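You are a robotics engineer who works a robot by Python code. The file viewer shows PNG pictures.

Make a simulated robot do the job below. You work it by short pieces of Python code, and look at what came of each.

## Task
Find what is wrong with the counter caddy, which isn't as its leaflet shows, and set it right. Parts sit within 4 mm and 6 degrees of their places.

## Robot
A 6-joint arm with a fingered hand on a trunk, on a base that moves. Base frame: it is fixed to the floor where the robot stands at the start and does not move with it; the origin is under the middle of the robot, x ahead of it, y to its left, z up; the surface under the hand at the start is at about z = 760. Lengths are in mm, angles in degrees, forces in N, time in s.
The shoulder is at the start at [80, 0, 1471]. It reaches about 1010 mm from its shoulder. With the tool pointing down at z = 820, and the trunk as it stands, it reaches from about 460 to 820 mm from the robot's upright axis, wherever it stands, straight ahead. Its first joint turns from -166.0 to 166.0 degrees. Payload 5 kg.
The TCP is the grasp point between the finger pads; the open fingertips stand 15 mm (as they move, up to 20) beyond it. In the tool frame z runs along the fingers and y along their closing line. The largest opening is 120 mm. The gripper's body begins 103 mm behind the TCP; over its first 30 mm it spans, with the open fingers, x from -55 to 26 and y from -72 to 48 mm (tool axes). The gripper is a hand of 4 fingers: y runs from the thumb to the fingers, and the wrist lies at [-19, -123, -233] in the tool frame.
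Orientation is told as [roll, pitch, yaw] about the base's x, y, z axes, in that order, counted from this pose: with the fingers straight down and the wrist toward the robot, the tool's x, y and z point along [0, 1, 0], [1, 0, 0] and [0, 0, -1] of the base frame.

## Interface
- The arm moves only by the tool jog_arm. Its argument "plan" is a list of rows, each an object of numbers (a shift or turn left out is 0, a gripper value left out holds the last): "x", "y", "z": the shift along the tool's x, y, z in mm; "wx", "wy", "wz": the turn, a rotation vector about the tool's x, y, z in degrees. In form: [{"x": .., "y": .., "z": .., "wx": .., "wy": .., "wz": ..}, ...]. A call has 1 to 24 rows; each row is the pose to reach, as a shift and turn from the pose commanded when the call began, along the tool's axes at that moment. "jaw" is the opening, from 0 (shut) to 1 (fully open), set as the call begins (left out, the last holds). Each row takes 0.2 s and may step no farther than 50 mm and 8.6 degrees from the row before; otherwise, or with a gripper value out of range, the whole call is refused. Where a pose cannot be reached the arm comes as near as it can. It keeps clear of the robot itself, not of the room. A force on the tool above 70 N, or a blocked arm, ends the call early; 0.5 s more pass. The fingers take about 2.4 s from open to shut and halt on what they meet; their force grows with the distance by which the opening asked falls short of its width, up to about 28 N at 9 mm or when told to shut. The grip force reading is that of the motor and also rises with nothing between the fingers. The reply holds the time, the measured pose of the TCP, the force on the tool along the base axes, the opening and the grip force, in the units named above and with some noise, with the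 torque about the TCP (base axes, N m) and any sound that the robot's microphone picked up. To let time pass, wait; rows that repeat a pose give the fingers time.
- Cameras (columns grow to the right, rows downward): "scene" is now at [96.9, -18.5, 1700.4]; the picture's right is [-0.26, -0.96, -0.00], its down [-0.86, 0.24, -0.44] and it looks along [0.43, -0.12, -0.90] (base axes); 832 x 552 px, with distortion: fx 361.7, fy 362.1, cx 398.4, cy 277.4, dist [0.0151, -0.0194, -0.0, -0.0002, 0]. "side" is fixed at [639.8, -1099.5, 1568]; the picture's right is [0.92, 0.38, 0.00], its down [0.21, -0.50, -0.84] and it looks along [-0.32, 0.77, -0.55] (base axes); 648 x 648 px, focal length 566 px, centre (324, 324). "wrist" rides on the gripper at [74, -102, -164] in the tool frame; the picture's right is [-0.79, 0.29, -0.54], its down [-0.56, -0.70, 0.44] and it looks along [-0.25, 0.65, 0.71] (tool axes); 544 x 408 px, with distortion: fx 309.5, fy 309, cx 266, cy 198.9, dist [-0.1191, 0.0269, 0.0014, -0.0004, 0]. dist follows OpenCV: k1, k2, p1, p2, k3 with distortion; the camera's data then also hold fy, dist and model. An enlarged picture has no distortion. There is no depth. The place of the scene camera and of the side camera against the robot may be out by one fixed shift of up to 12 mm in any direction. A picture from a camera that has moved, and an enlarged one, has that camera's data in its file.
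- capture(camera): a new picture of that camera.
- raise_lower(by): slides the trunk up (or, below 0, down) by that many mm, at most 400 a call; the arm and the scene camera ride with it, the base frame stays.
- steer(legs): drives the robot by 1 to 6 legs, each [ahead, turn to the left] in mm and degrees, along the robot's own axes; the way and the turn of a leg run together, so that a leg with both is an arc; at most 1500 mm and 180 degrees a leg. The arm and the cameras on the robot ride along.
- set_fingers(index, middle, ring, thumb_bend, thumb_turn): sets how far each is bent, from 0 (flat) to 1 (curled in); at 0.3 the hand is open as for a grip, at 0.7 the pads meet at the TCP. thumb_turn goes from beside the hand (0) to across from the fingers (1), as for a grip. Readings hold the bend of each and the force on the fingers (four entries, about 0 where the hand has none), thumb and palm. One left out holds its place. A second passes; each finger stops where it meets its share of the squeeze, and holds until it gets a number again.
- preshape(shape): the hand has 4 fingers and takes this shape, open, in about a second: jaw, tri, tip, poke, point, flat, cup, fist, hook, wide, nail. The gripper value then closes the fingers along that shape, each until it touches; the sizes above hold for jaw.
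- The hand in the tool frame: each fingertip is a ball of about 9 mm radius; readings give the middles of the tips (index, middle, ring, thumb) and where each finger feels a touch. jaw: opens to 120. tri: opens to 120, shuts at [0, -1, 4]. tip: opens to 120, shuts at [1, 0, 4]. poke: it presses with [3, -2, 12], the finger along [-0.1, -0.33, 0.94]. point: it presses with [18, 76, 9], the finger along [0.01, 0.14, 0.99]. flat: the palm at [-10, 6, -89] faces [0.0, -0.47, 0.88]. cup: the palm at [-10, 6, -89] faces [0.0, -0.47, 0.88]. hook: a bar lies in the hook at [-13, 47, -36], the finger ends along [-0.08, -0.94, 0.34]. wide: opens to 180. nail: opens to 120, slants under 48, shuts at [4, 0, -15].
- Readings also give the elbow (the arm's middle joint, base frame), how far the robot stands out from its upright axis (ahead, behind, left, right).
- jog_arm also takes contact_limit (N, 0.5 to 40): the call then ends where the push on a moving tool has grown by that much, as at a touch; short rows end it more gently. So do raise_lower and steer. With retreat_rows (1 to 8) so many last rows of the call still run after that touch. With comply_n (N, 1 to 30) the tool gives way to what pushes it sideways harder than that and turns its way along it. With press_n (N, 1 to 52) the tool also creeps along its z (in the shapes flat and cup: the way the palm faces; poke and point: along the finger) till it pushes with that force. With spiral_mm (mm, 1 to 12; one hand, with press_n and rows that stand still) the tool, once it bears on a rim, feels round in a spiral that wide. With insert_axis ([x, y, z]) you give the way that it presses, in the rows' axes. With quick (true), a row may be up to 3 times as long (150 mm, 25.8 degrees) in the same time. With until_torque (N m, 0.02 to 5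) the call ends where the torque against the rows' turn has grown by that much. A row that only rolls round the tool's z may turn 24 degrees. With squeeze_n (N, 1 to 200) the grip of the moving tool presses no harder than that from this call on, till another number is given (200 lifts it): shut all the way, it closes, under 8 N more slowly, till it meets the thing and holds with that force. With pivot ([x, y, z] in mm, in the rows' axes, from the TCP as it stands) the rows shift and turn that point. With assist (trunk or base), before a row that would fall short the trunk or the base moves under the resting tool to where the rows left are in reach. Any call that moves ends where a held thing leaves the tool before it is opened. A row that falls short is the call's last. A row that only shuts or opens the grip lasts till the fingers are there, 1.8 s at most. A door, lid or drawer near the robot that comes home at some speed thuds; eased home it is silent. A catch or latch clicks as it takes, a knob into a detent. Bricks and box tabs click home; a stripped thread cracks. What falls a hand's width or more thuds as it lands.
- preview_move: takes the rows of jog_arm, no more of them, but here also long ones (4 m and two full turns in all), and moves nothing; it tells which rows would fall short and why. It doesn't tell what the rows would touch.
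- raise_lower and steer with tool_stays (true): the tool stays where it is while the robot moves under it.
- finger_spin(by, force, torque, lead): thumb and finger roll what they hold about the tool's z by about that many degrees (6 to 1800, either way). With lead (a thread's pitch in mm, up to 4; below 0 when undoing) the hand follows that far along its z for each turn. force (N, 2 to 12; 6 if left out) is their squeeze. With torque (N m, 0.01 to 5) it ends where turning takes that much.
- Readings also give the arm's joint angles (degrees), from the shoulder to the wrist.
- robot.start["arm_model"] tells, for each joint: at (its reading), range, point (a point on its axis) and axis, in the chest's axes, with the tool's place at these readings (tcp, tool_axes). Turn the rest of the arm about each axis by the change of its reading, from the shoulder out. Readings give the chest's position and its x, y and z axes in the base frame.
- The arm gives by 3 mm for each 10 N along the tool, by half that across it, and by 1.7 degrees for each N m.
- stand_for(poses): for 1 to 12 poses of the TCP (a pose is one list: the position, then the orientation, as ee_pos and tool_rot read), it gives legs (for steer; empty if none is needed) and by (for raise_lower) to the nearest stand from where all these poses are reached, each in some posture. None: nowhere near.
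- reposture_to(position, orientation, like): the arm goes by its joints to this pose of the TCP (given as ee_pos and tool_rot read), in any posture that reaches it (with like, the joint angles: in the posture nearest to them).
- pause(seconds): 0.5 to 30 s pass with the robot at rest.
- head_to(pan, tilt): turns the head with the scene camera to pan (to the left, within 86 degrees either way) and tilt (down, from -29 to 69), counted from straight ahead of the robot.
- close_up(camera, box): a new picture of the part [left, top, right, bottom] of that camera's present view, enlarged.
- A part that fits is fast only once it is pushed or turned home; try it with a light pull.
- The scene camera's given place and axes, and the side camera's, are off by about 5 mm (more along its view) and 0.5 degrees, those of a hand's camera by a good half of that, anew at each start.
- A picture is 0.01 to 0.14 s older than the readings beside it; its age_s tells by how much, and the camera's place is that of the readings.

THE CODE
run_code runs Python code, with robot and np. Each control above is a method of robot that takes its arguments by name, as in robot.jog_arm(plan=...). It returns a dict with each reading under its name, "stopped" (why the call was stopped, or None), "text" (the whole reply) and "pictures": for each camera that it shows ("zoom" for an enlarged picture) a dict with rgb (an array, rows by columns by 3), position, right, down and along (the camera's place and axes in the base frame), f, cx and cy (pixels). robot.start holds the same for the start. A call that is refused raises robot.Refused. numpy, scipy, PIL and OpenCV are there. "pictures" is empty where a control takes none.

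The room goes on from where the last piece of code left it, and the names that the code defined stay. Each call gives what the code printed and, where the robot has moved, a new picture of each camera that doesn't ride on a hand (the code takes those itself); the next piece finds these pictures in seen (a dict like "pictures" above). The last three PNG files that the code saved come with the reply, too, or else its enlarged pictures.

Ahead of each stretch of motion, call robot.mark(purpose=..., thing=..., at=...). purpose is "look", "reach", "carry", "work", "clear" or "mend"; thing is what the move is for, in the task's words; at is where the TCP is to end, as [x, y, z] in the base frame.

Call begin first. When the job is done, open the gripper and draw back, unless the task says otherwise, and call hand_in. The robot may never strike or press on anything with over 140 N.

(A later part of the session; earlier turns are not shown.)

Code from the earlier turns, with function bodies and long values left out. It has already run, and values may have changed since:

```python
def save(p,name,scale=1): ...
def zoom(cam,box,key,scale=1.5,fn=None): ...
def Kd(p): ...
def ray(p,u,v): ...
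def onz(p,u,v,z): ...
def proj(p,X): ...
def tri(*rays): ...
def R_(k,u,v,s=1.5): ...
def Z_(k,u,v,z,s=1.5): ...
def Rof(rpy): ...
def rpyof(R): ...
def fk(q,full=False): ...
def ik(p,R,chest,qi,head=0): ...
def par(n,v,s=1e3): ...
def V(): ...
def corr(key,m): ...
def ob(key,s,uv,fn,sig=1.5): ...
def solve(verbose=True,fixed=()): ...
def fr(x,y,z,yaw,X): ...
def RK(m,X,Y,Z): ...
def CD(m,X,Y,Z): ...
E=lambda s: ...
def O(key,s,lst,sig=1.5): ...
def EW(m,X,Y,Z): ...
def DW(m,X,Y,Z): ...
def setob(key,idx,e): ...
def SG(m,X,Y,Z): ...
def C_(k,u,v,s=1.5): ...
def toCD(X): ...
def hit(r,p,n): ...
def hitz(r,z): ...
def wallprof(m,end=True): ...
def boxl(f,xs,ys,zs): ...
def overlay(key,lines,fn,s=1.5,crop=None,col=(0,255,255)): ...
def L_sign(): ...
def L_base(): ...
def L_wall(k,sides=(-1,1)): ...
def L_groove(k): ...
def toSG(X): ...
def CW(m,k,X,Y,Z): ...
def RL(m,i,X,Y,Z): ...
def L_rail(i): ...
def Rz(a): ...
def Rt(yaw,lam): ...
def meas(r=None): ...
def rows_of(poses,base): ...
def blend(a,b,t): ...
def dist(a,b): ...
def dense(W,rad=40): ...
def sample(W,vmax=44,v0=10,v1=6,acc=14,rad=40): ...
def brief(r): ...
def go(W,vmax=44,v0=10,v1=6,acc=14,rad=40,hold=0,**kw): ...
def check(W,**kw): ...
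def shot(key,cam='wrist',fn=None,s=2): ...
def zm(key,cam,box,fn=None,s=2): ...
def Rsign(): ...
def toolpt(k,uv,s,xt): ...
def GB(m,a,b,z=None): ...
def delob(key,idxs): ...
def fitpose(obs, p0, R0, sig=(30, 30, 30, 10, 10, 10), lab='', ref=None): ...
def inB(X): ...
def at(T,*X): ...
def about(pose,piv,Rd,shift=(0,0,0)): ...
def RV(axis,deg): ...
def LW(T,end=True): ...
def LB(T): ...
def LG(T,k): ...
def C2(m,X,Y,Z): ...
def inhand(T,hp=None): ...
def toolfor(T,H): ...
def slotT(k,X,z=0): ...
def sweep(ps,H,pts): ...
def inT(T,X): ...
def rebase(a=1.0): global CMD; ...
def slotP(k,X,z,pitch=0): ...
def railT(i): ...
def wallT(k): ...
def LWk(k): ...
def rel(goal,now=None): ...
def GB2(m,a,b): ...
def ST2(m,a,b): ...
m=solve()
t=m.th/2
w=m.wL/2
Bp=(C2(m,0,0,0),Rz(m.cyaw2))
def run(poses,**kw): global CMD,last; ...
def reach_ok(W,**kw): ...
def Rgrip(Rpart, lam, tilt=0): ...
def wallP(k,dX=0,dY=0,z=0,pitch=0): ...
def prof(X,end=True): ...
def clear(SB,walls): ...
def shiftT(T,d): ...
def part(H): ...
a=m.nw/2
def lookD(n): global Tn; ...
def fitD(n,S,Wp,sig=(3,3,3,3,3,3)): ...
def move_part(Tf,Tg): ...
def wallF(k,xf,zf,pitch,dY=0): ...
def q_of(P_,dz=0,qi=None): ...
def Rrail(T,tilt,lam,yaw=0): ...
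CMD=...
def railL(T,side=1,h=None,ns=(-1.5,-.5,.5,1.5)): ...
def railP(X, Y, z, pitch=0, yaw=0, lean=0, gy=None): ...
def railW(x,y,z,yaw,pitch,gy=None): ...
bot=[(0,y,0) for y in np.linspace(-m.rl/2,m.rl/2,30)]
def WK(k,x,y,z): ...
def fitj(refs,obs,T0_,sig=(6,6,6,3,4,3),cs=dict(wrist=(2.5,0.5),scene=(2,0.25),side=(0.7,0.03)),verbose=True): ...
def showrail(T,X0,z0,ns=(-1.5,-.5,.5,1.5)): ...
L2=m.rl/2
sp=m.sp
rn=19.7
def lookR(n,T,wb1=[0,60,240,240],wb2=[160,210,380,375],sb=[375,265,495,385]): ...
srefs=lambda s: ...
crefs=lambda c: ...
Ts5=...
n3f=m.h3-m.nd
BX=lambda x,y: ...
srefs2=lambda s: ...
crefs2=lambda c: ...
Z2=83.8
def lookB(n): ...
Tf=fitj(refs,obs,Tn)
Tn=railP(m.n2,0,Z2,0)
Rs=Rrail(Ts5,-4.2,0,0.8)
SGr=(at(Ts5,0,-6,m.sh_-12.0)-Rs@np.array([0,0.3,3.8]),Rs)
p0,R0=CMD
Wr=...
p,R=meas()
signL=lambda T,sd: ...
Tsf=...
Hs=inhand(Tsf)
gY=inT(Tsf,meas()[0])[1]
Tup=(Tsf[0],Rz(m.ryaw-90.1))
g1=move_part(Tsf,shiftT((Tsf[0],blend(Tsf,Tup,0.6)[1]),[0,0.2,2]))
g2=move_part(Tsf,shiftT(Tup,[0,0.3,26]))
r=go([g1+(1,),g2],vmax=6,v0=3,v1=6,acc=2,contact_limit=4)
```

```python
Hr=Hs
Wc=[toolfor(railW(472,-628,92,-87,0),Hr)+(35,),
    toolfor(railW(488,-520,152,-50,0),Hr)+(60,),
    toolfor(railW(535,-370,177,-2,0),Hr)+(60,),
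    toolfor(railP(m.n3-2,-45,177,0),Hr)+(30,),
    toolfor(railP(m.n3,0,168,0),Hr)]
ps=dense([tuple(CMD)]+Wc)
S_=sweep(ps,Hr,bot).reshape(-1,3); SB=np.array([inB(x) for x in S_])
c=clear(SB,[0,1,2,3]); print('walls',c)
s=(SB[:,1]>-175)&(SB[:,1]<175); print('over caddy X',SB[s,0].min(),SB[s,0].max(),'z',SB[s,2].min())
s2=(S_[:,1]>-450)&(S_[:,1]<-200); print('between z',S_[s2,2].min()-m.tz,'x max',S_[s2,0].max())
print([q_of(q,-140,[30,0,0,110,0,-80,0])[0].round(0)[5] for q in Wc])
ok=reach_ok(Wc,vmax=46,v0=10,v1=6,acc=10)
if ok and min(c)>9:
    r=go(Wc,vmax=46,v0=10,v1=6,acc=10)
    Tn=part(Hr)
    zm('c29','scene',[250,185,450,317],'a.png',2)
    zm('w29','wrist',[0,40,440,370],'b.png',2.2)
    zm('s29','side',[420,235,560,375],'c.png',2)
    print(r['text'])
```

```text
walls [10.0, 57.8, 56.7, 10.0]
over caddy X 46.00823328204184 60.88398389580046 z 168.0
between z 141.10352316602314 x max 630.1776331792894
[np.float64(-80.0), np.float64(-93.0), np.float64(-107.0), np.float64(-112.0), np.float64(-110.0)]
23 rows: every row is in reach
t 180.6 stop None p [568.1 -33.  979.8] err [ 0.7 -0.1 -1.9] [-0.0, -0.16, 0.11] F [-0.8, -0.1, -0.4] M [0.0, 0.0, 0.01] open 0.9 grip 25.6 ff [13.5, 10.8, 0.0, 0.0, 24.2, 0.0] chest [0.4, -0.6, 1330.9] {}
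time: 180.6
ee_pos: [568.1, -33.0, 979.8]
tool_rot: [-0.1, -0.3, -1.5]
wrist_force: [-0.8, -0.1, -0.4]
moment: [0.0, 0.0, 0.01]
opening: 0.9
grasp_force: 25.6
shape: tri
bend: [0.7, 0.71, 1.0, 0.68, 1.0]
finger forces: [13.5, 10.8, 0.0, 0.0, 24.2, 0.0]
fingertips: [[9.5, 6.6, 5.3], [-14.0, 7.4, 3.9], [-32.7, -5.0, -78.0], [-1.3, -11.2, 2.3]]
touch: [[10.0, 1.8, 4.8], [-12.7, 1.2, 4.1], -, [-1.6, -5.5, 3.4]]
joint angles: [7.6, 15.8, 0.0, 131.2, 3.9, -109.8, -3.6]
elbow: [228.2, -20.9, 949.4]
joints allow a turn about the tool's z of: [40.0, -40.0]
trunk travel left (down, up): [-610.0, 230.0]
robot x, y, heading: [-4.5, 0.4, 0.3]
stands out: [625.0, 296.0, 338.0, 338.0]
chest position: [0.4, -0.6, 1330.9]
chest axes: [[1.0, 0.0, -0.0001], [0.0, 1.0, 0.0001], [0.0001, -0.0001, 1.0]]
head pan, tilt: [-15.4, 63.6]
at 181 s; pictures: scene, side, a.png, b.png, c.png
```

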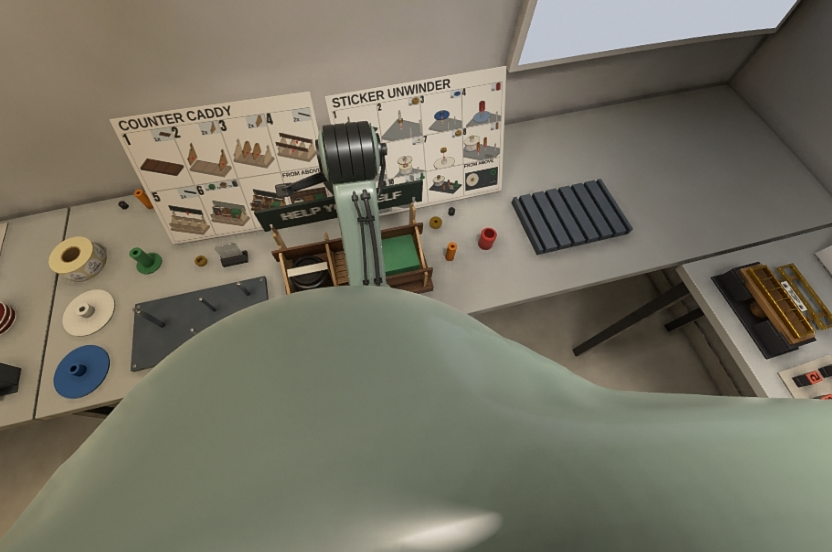

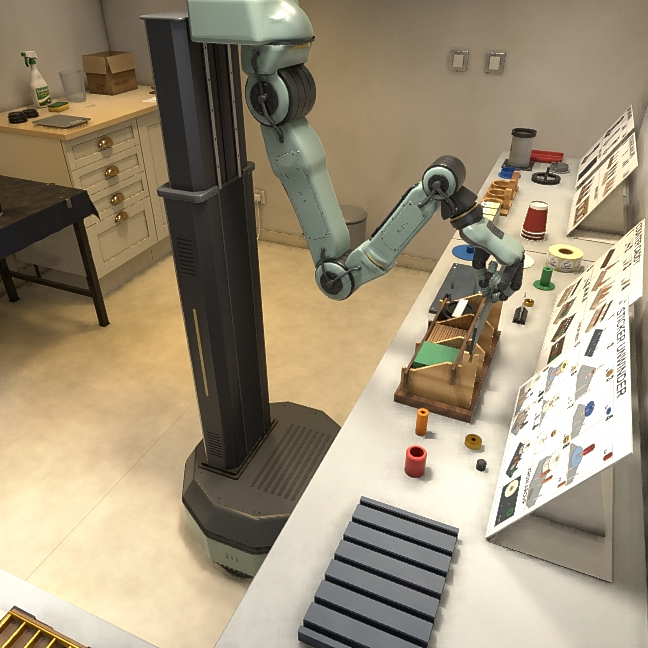

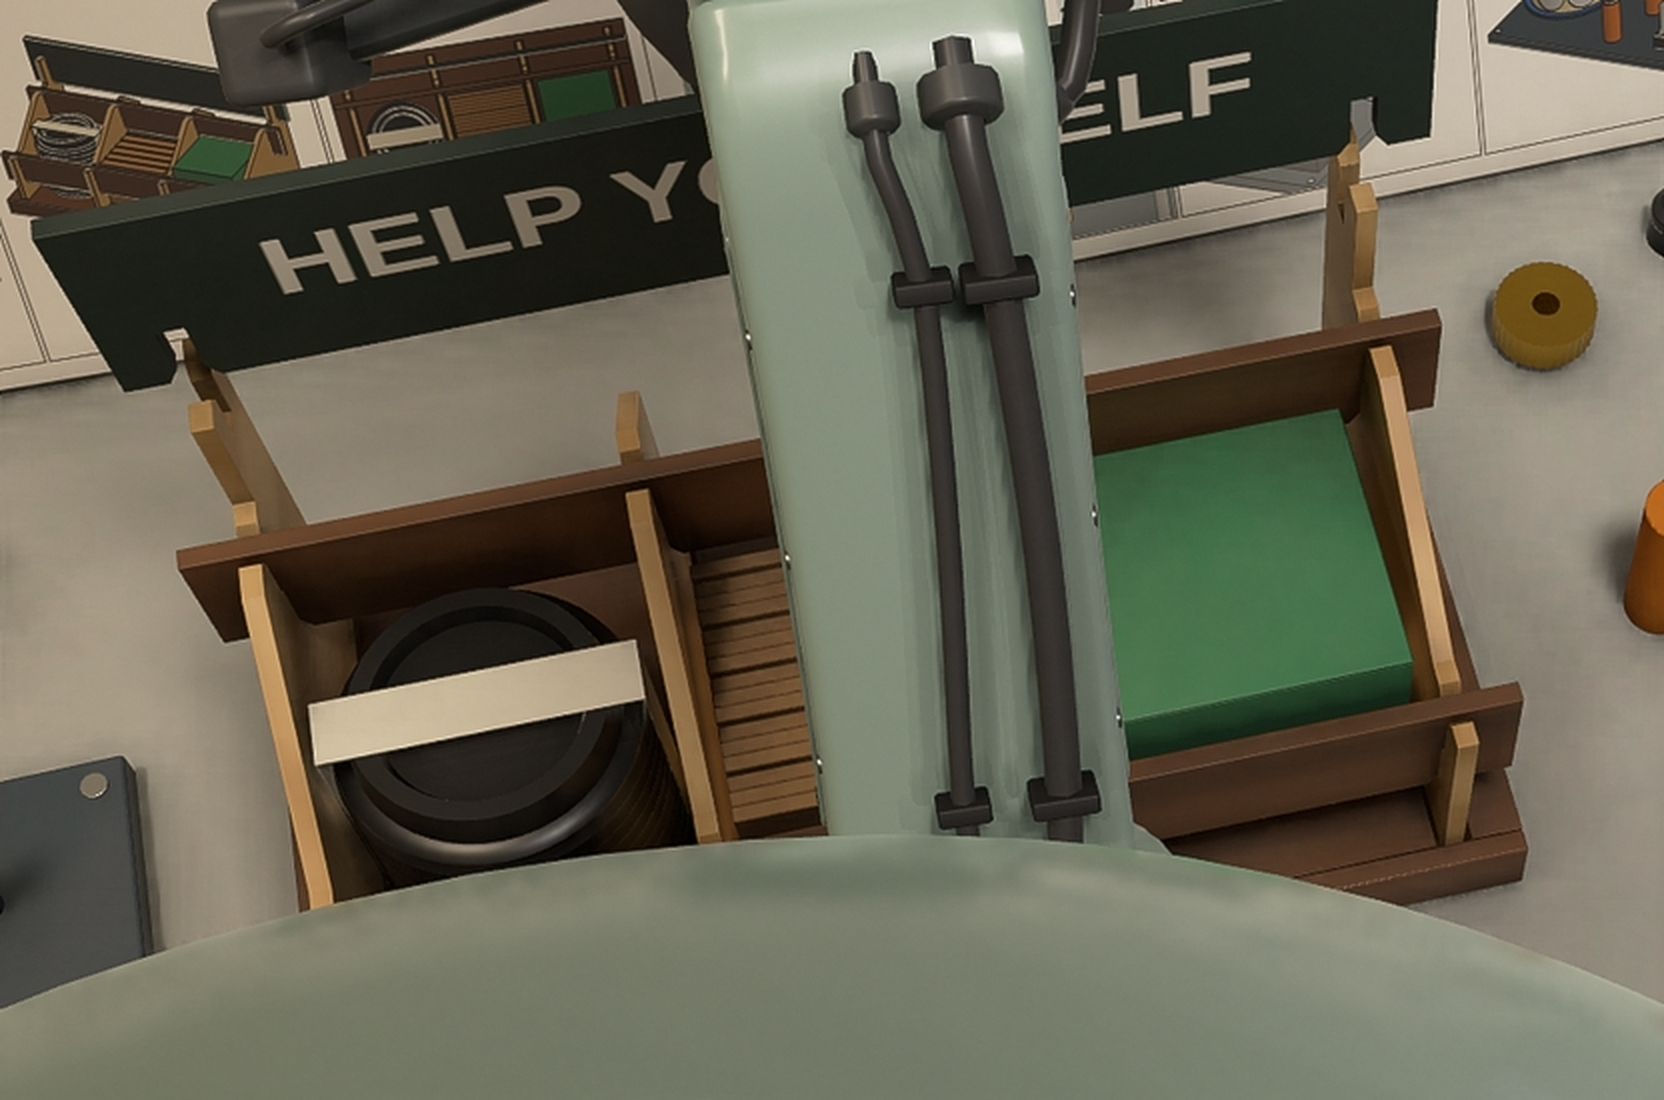

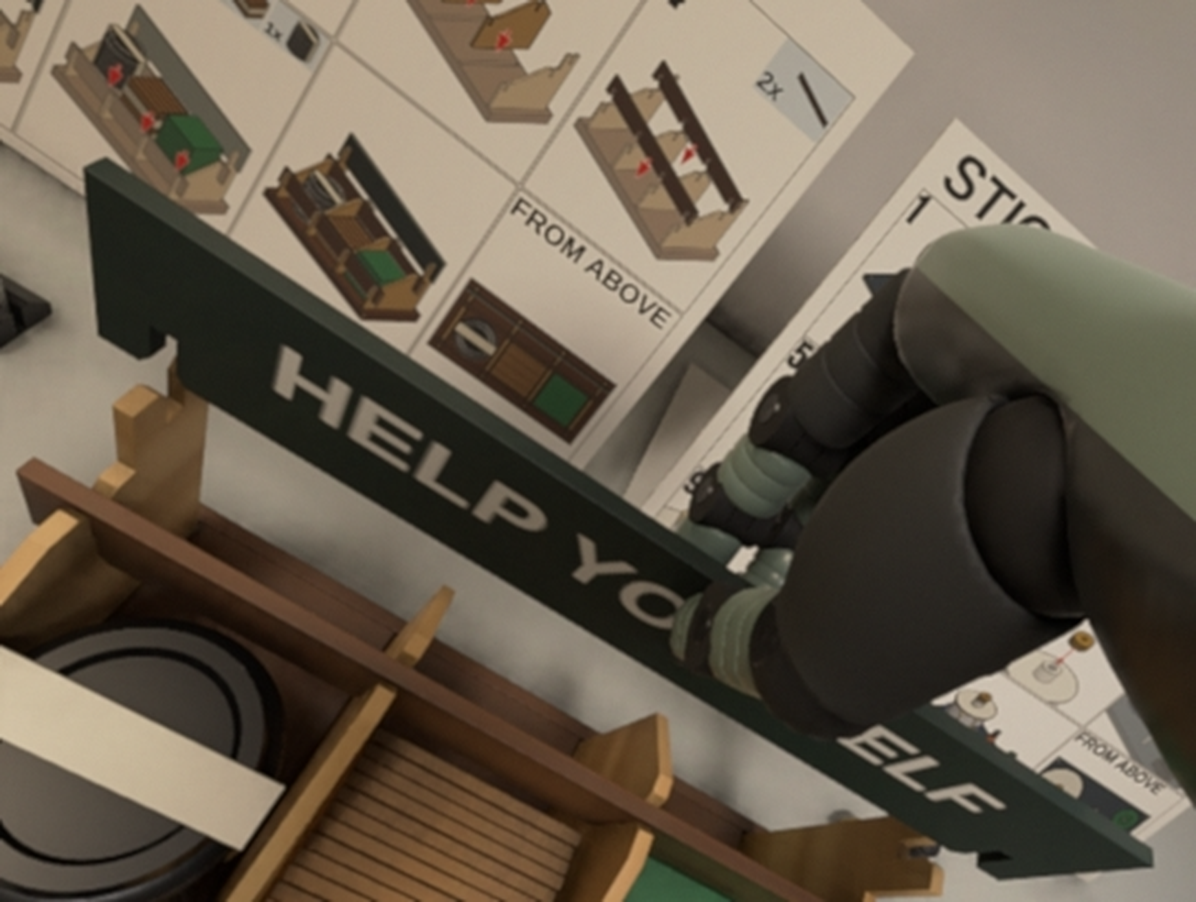

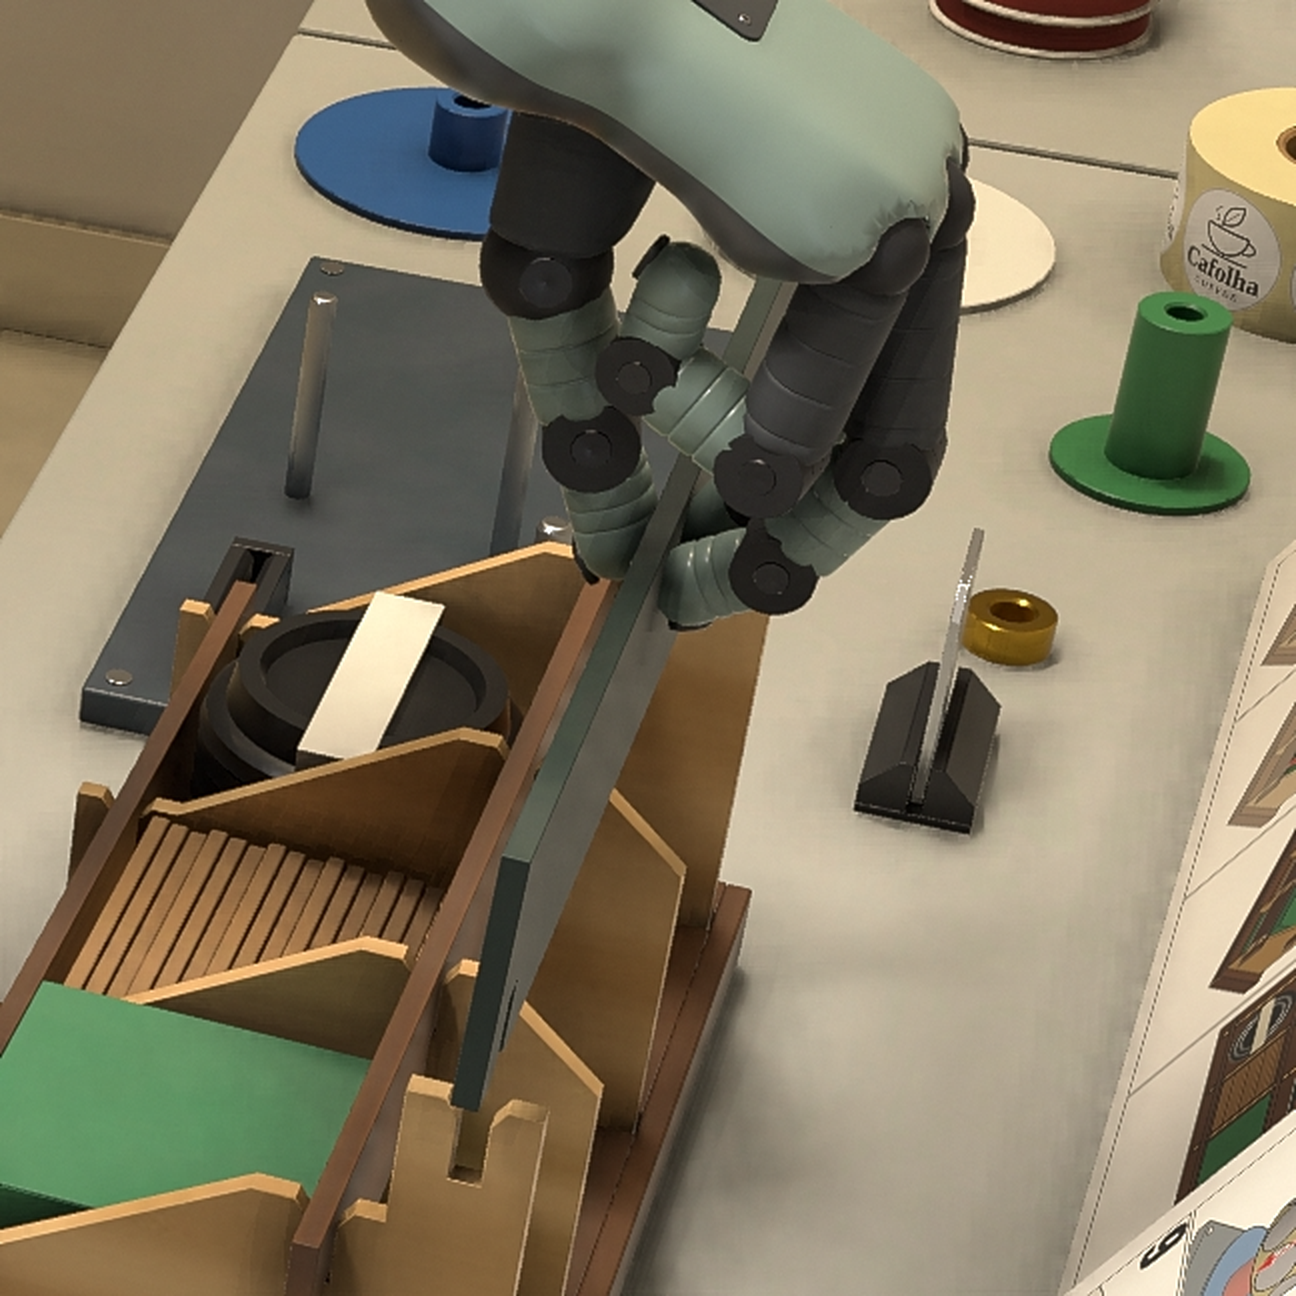

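```python
Z3=m.bf+m.h3-m.nd-rn; print(Z3)
TB=railP(m.n2,0,Z2,0)
srefs3=lambda s:[(s,(406,1087),WK(3,m.xt,-t,m.h3)),(s,(546,1122),WK(3,w,-t,m.h3)),('s29',(447,1178),WK(3,m.n3-a,-t,n3f)),('s29',(479,1186),WK(3,m.n3+a,-t,n3f)),(s,(601,1094),WK(2,w,-t,m.hb)),(s,(683,875),WK(1,w,-t,m.hb))]
crefs3=lambda c:[(c,(189,433),WK(0,m.xt,t,m.h3)),(c,(214,429),WK(0,m.xt,-t,m.h3)),(c,(1354,211),WK(3,m.xt,t,m.h3)),(c,(1377,207),WK(3,m.xt,-t,m.h3)),(c,(618,394),WK(1,w,t,m.hb)),(c,(638,391),WK(1,w,-t,m.hb)),
 (c,(1456,749),WK(3,-w,t,m.h1)),(c,(1478,745),WK(3,-w,-t,m.h1)),(c,(243,601),WK(0,m.xe,t,m.h2)),(c,(266,597),WK(0,m.xe,-t,m.h2)),(c,(179,573),at(TB,-t,L2,m.rh),3),(c,(1441,329),at(TB,-t,-L2,m.rh),3)]
refs=srefs3('s29')+crefs3('c29')+[('w29',(113,403),WK(0,m.xt,t,m.h3)),('w29',(132,419),WK(0,m.xt,-t,m.h3)),('w29',(444,586),WK(1,w,t,m.hb)),('w29',(454,593),WK(1,w,-t,m.hb)),('w29',(18,472),at(TB,-t,L2,m.rh)),('w29',(34,458),at(TB,t,L2,m.rh)),('w29',(933,896),WK(3,m.xt,t,m.h3),4)]
H_=m.sh_
obs=[('c29',(33,243),(-t,L2,H_)),('c29',(31,222),(t,L2,H_)),('c29',(125,391),(-t,L2,0)),('c29',(186,329),(-t,1.5*sp-a,rn),3),('c29',(1351,101),(-t,-1.5*sp+a,rn)),('c29',(1379,97),(-t,-1.5*sp-a,rn)),('c29',(1428,137),(-t,-L2,0)),
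('w29',(86,170),(-t,L2,H_)),('w29',(104,158),(t,L2,H_)),('w29',(99,333),(-t,L2,0)),('w29',(152,322),(-t,1.5*sp+a,rn)),('w29',(179,340),(-t,1.5*sp-a,rn)),('w29',(1000,880),(-t,-L2,0)),('w29',(1152,866),(-t,-L2,H_)),('w29',(1153,851),(t,-L2,H_)),
('s29',(501,855),(-t,-L2,H_)),('s29',(526,861),(t,-L2,H_)),('s29',(451,1103),(-t,-L2,0)),('s29',(477,1110),(t,-L2,0))]
Tf=fitj(refs,obs,Tn)
showrail(Tn,m.n3,Z3,(-1.5,1.5)); showrail(Tf,m.n3,Z3,(-1.5,1.5))
```

```text
118.48272035712198
ref res [1.0, 1.2, 1.8, 1.8, 2.8, 2.0, 1.1, 0.3, 1.0, 0.5, 0.9, 0.5, 0.8, 0.8, 0.4, 0.9, 1.1, 1.7, 0.8, 0.6, 0.7, 0.6, 0.5, 0.5, 1.8]
obs res [0.9, 0.2, 0.2, 0.5, 0.7, 1.1, 1.0, 0.9, 0.9, 0.7, 1.0, 0.5, 0.4, 1.3, 0.4, 1.2, 1.0, 0.3, 0.7]
sd [0.4, 0.25, 0.58, 0.16, 0.26, 0.14]
lean -0.16 pitch 0.00 yaw 0.11
 k=3 notch mouth [ 1.2 -0.1 47.6] ceiling [ 1.1 -0.1 47.6]
 k=0 notch mouth [ 0.6 -0.1 47.7] ceiling [ 0.5 -0.1 47.7]
lean 1.12 pitch -0.80 yaw -0.14
 k=3 notch mouth [-0.6 -1.5 49.5] ceiling [-0.2 -1.2 49.5]
 k=0 notch mouth [ 0.1 -1.5 45.4] ceiling [ 0.5 -1.2 45.3]
at 181 s; pictures: none, as the robot has not moved
```

```python
g1=move_part(Tf,railP(m.n3,0,Z3+42,0.1)); Tn=railP(m.n3,0,Z3+23.5,0.3); g2=move_part(Tf,Tn)
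assert reach_ok([g1,g2,move_part(Tf,railP(m.n3,0,Z3,0))])
r=go([g1+(3,),g2],vmax=9,v0=5,v1=3,acc=3,contact_limit=3)
def lookS(n):
    zm('c%d'%n,'scene',[250,185,450,317],'a.png',2)
    zm('w%d'%n,'wrist',[0,40,440,370],'b.png',2.2)
    zm('s%d'%n,'side',[420,235,560,375],'c.png',2)
lookS(30)
print(r['fingertips'])
```

```text
4 rows: every row is in reach
t 182.2 stop None p [567.2 -32.8 957.3] err [ 0.7 -0.4 -0.4] [0.22, 0.07, 0.08] F [-0.8, 1.1, -0.3] M [0.01, -0.02, 0.04] open 0.9 grip 25.8 ff [13.1, 11.2, 0.0, 0.0, 24.2, 0.0] chest [0.4, -0.6, 1330.9] {}
[[9.5, 6.6, 5.3], [-13.1, 7.4, 4.3], [-32.7, -5.0, -78.0], [-1.3, -11.2, 2.3]]
at 182 s; pictures: scene, side, a.png, b.png, c.png
```

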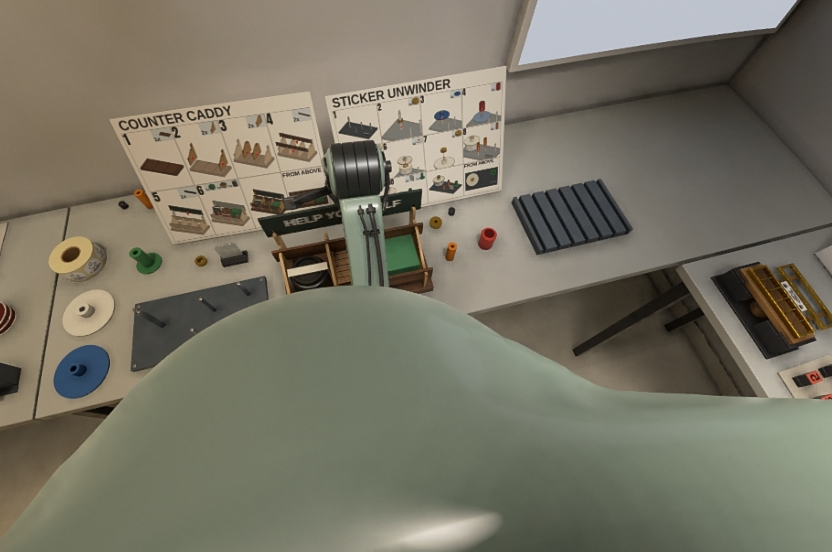

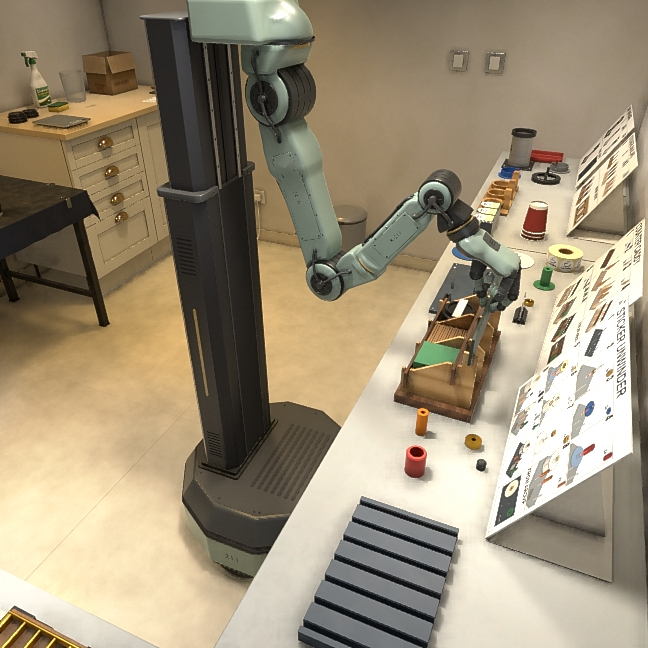

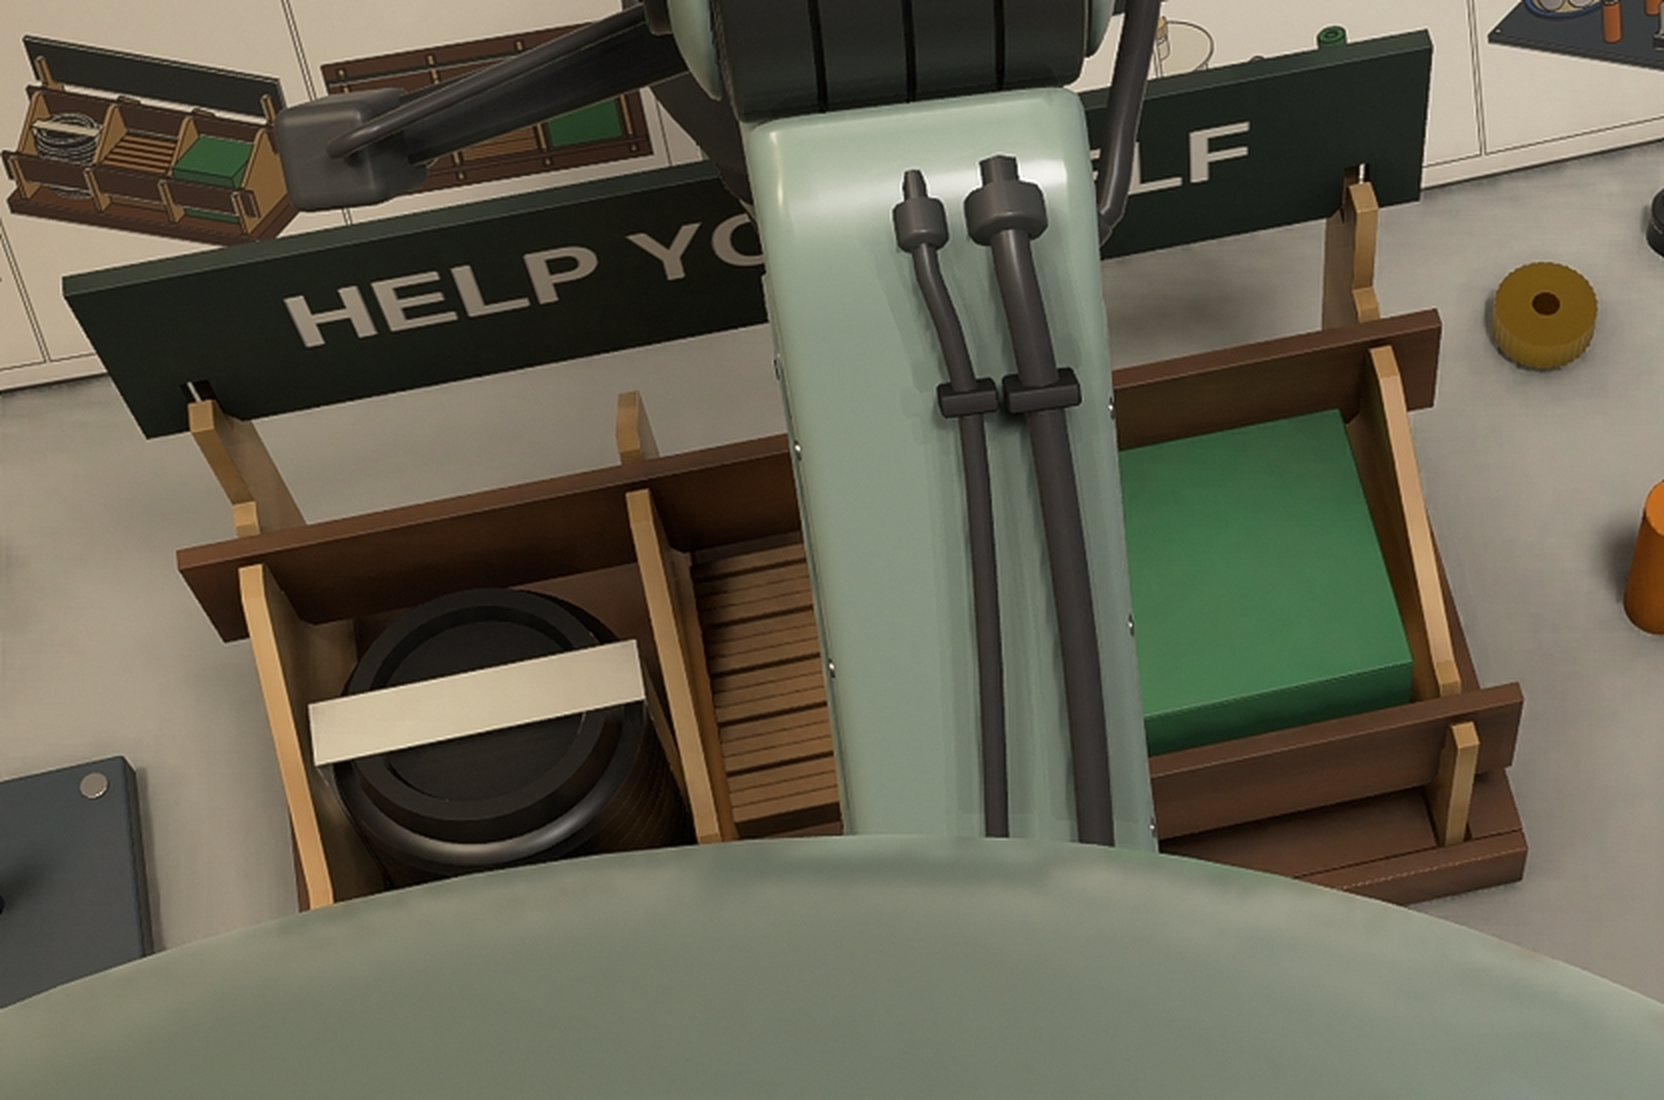

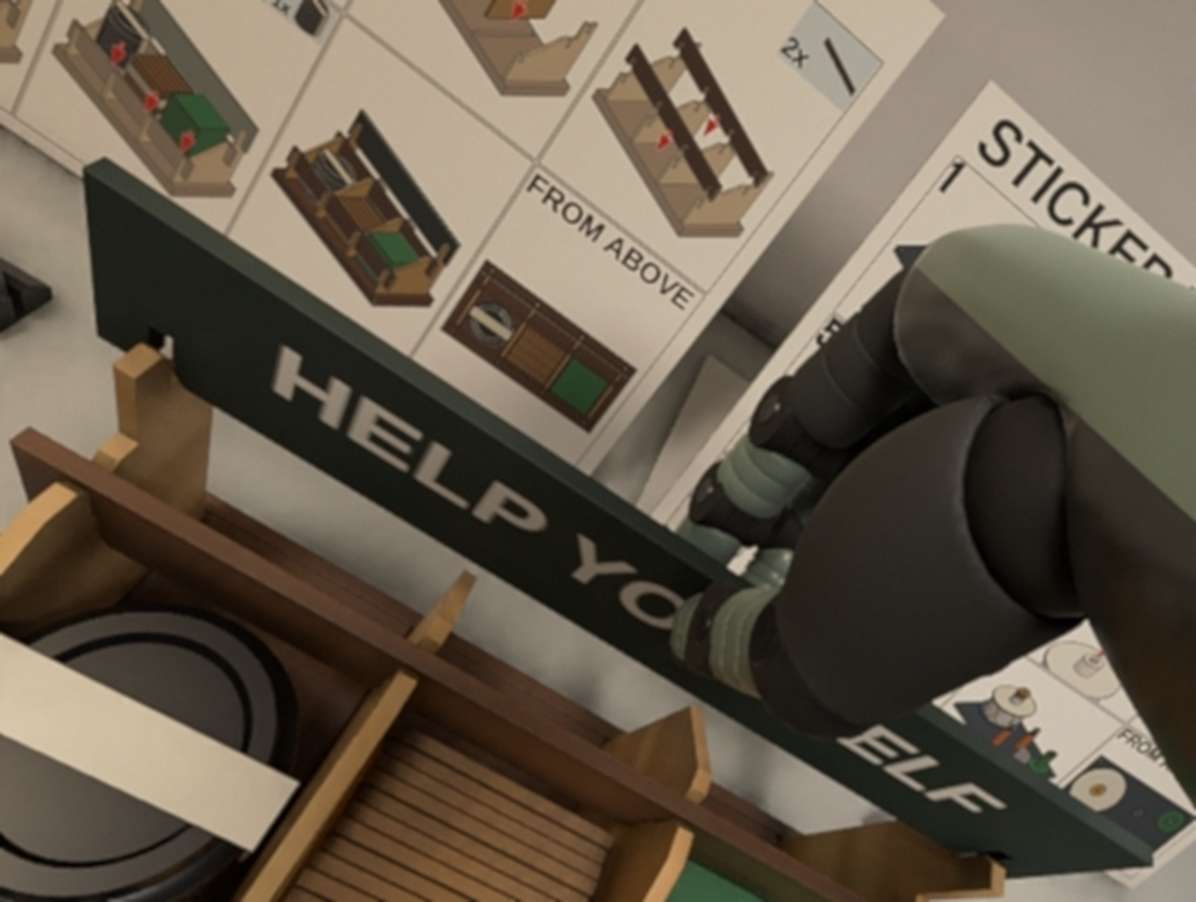

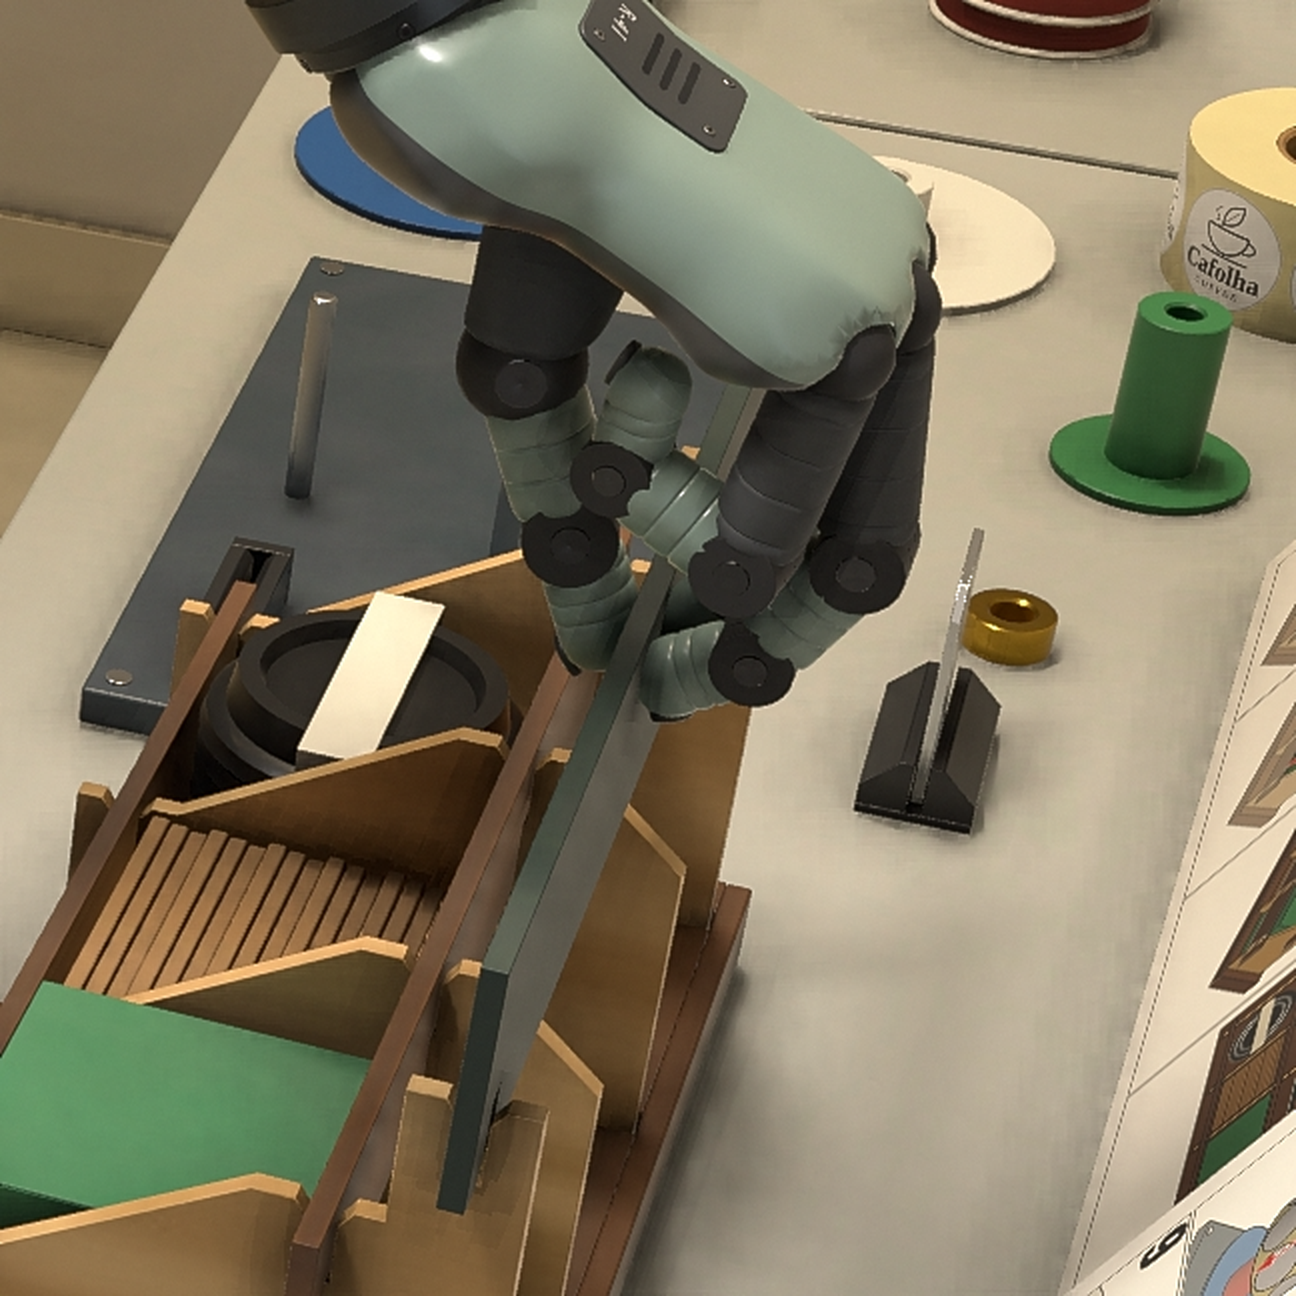

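```python
refs=srefs3('s30')+crefs3('c30')+[('w30',(114,366),WK(0,m.xt,t,m.h3)),('w30',(135,382),WK(0,m.xt,-t,m.h3)),('w30',(466,572),WK(1,w,t,m.hb)),('w30',(476,578),WK(1,w,-t,m.hb)),('w30',(11,442),at(TB,-t,L2,m.rh)),('w30',(28,428),at(TB,t,L2,m.rh)),('w30',(993,894),WK(3,m.xt,t,m.h3),4)]
obs=[('c30',(65,297),(-t,L2,H_)),('c30',(63,278),(t,L2,H_)),('c30',(148,439),(-t,L2,0)),('c30',(180,386),(-t,1.5*sp+a,rn),3),('c30',(208,381),(-t,1.5*sp-a,rn),3),('c30',(1344,168),(-t,-1.5*sp+a,rn)),('c30',(1371,164),(-t,-1.5*sp-a,rn)),('c30',(1419,200),(-t,-L2,0)),('c30',(1432,48),(-t,-L2,H_)),('c30',(1429,29),(t,-L2,H_)),
('w30',(84,170),(-t,L2,H_)),('w30',(103,158),(t,L2,H_)),('w30',(98,333),(-t,L2,0)),('w30',(151,322),(-t,1.5*sp+a,rn)),('w30',(178,340),(-t,1.5*sp-a,rn)),('w30',(1152,866),(-t,-L2,H_)),('w30',(1153,851),(t,-L2,H_)),
('s30',(482,968),(-t,-L2,H_)),('s30',(508,974),(t,-L2,H_)),('s30',(437,1208),(-t,-L2,0)),('s30',(463,1214),(t,-L2,0))]
Tf=fitj(refs,obs,Tn)
showrail(Tf,m.n3,Z3,(-1.5,1.5))
```

```text
ref res [1.0, 1.1, 1.8, 1.8, 2.8, 2.0, 1.2, 0.4, 1.1, 0.5, 1.0, 0.6, 0.8, 0.7, 0.3, 0.8, 1.1, 1.7, 0.5, 1.0, 1.0, 0.5, 0.3, 0.8, 1.1]
obs res [0.4, 0.1, 0.4, 0.6, 0.5, 0.2, 0.8, 0.4, 0.7, 1.0, 0.4, 1.0, 1.0, 1.3, 0.8, 1.2, 0.4, 0.7, 0.6, 0.5, 0.6]
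sd [0.35, 0.22, 0.5, 0.14, 0.24, 0.11]
lean 0.70 pitch 0.38 yaw 0.07
 k=3 notch mouth [-0.1 -0.3 22.5] ceiling [ 0.2 -0.4 22.5]
 k=0 notch mouth [-0.4 -0.3 24.5] ceiling [-0.2 -0.4 24.5]
at 182 s; pictures: none, as the robot has not moved
```

```python
g1=move_part(Tf,railP(m.n3,0,Z3+13,0.2,0,0.2)); g2=move_part(Tf,railP(m.n3,0,Z3+0.2,0,0,0.2))
r=go([g1+(3,),g2],vmax=3.2,v0=3,v1=1.5,acc=1,contact_limit=4.5)
Tn=railP(m.n3,0,Z3,0)
lookS(31)
overlay('s31',signL(Tn,1),'c.png',2)
print(r['text'])
```

```text
t 184.3 stop None p [566.8 -30.7 933.9] err [ 0.5  1.  -0.5] [0.3, 0.06, 0.05] F [-0.4, 0.8, 0.4] M [0.0, -0.02, -0.04] open 0.4 grip 26.9 ff [13.3, 11.5, 0.0, 0.1, 24.6, 0.0] chest [0.3, -0.6, 1330.9] {}
time: 184.3
ee_pos: [566.8, -30.7, 933.9]
tool_rot: [0.9, -1.7, -1.5]
wrist_force: [-0.4, 0.8, 0.4]
moment: [0.0, -0.02, -0.04]
opening: 0.4
grasp_force: 26.9
shape: tri
bend: [0.7, 0.7, 1.0, 0.68, 1.0]
finger forces: [13.3, 11.5, 0.0, 0.1, 24.6, 0.0]
fingertips: [[9.5, 6.6, 5.3], [-11.9, 7.5, 4.2], [-32.7, -5.0, -78.0], [-0.2, -11.1, 3.0]]
touch: [[11.1, 0.8, 4.6], [-11.3, 1.4, 3.8], -, [0.4, -4.3, 3.0]]
joint angles: [8.1, 9.3, 0.0, 128.9, 4.9, -99.7, -3.8]
elbow: [181.2, -14.9, 936.7]
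joints allow a turn about the tool's z of: [60.0, -60.0]
trunk travel left (down, up): [-610.0, 230.0]
robot x, y, heading: [-4.5, 0.4, 0.3]
stands out: [623.0, 296.0, 338.0, 338.0]
chest position: [0.3, -0.6, 1330.9]
chest axes: [[1.0, 0.0, 0.0], [0.0, 1.0, 0.0], [0.0, 0.0, 1.0]]
head pan, tilt: [-15.4, 63.6]
at 184 s; pictures: scene, side, a.png, b.png, c.png
```

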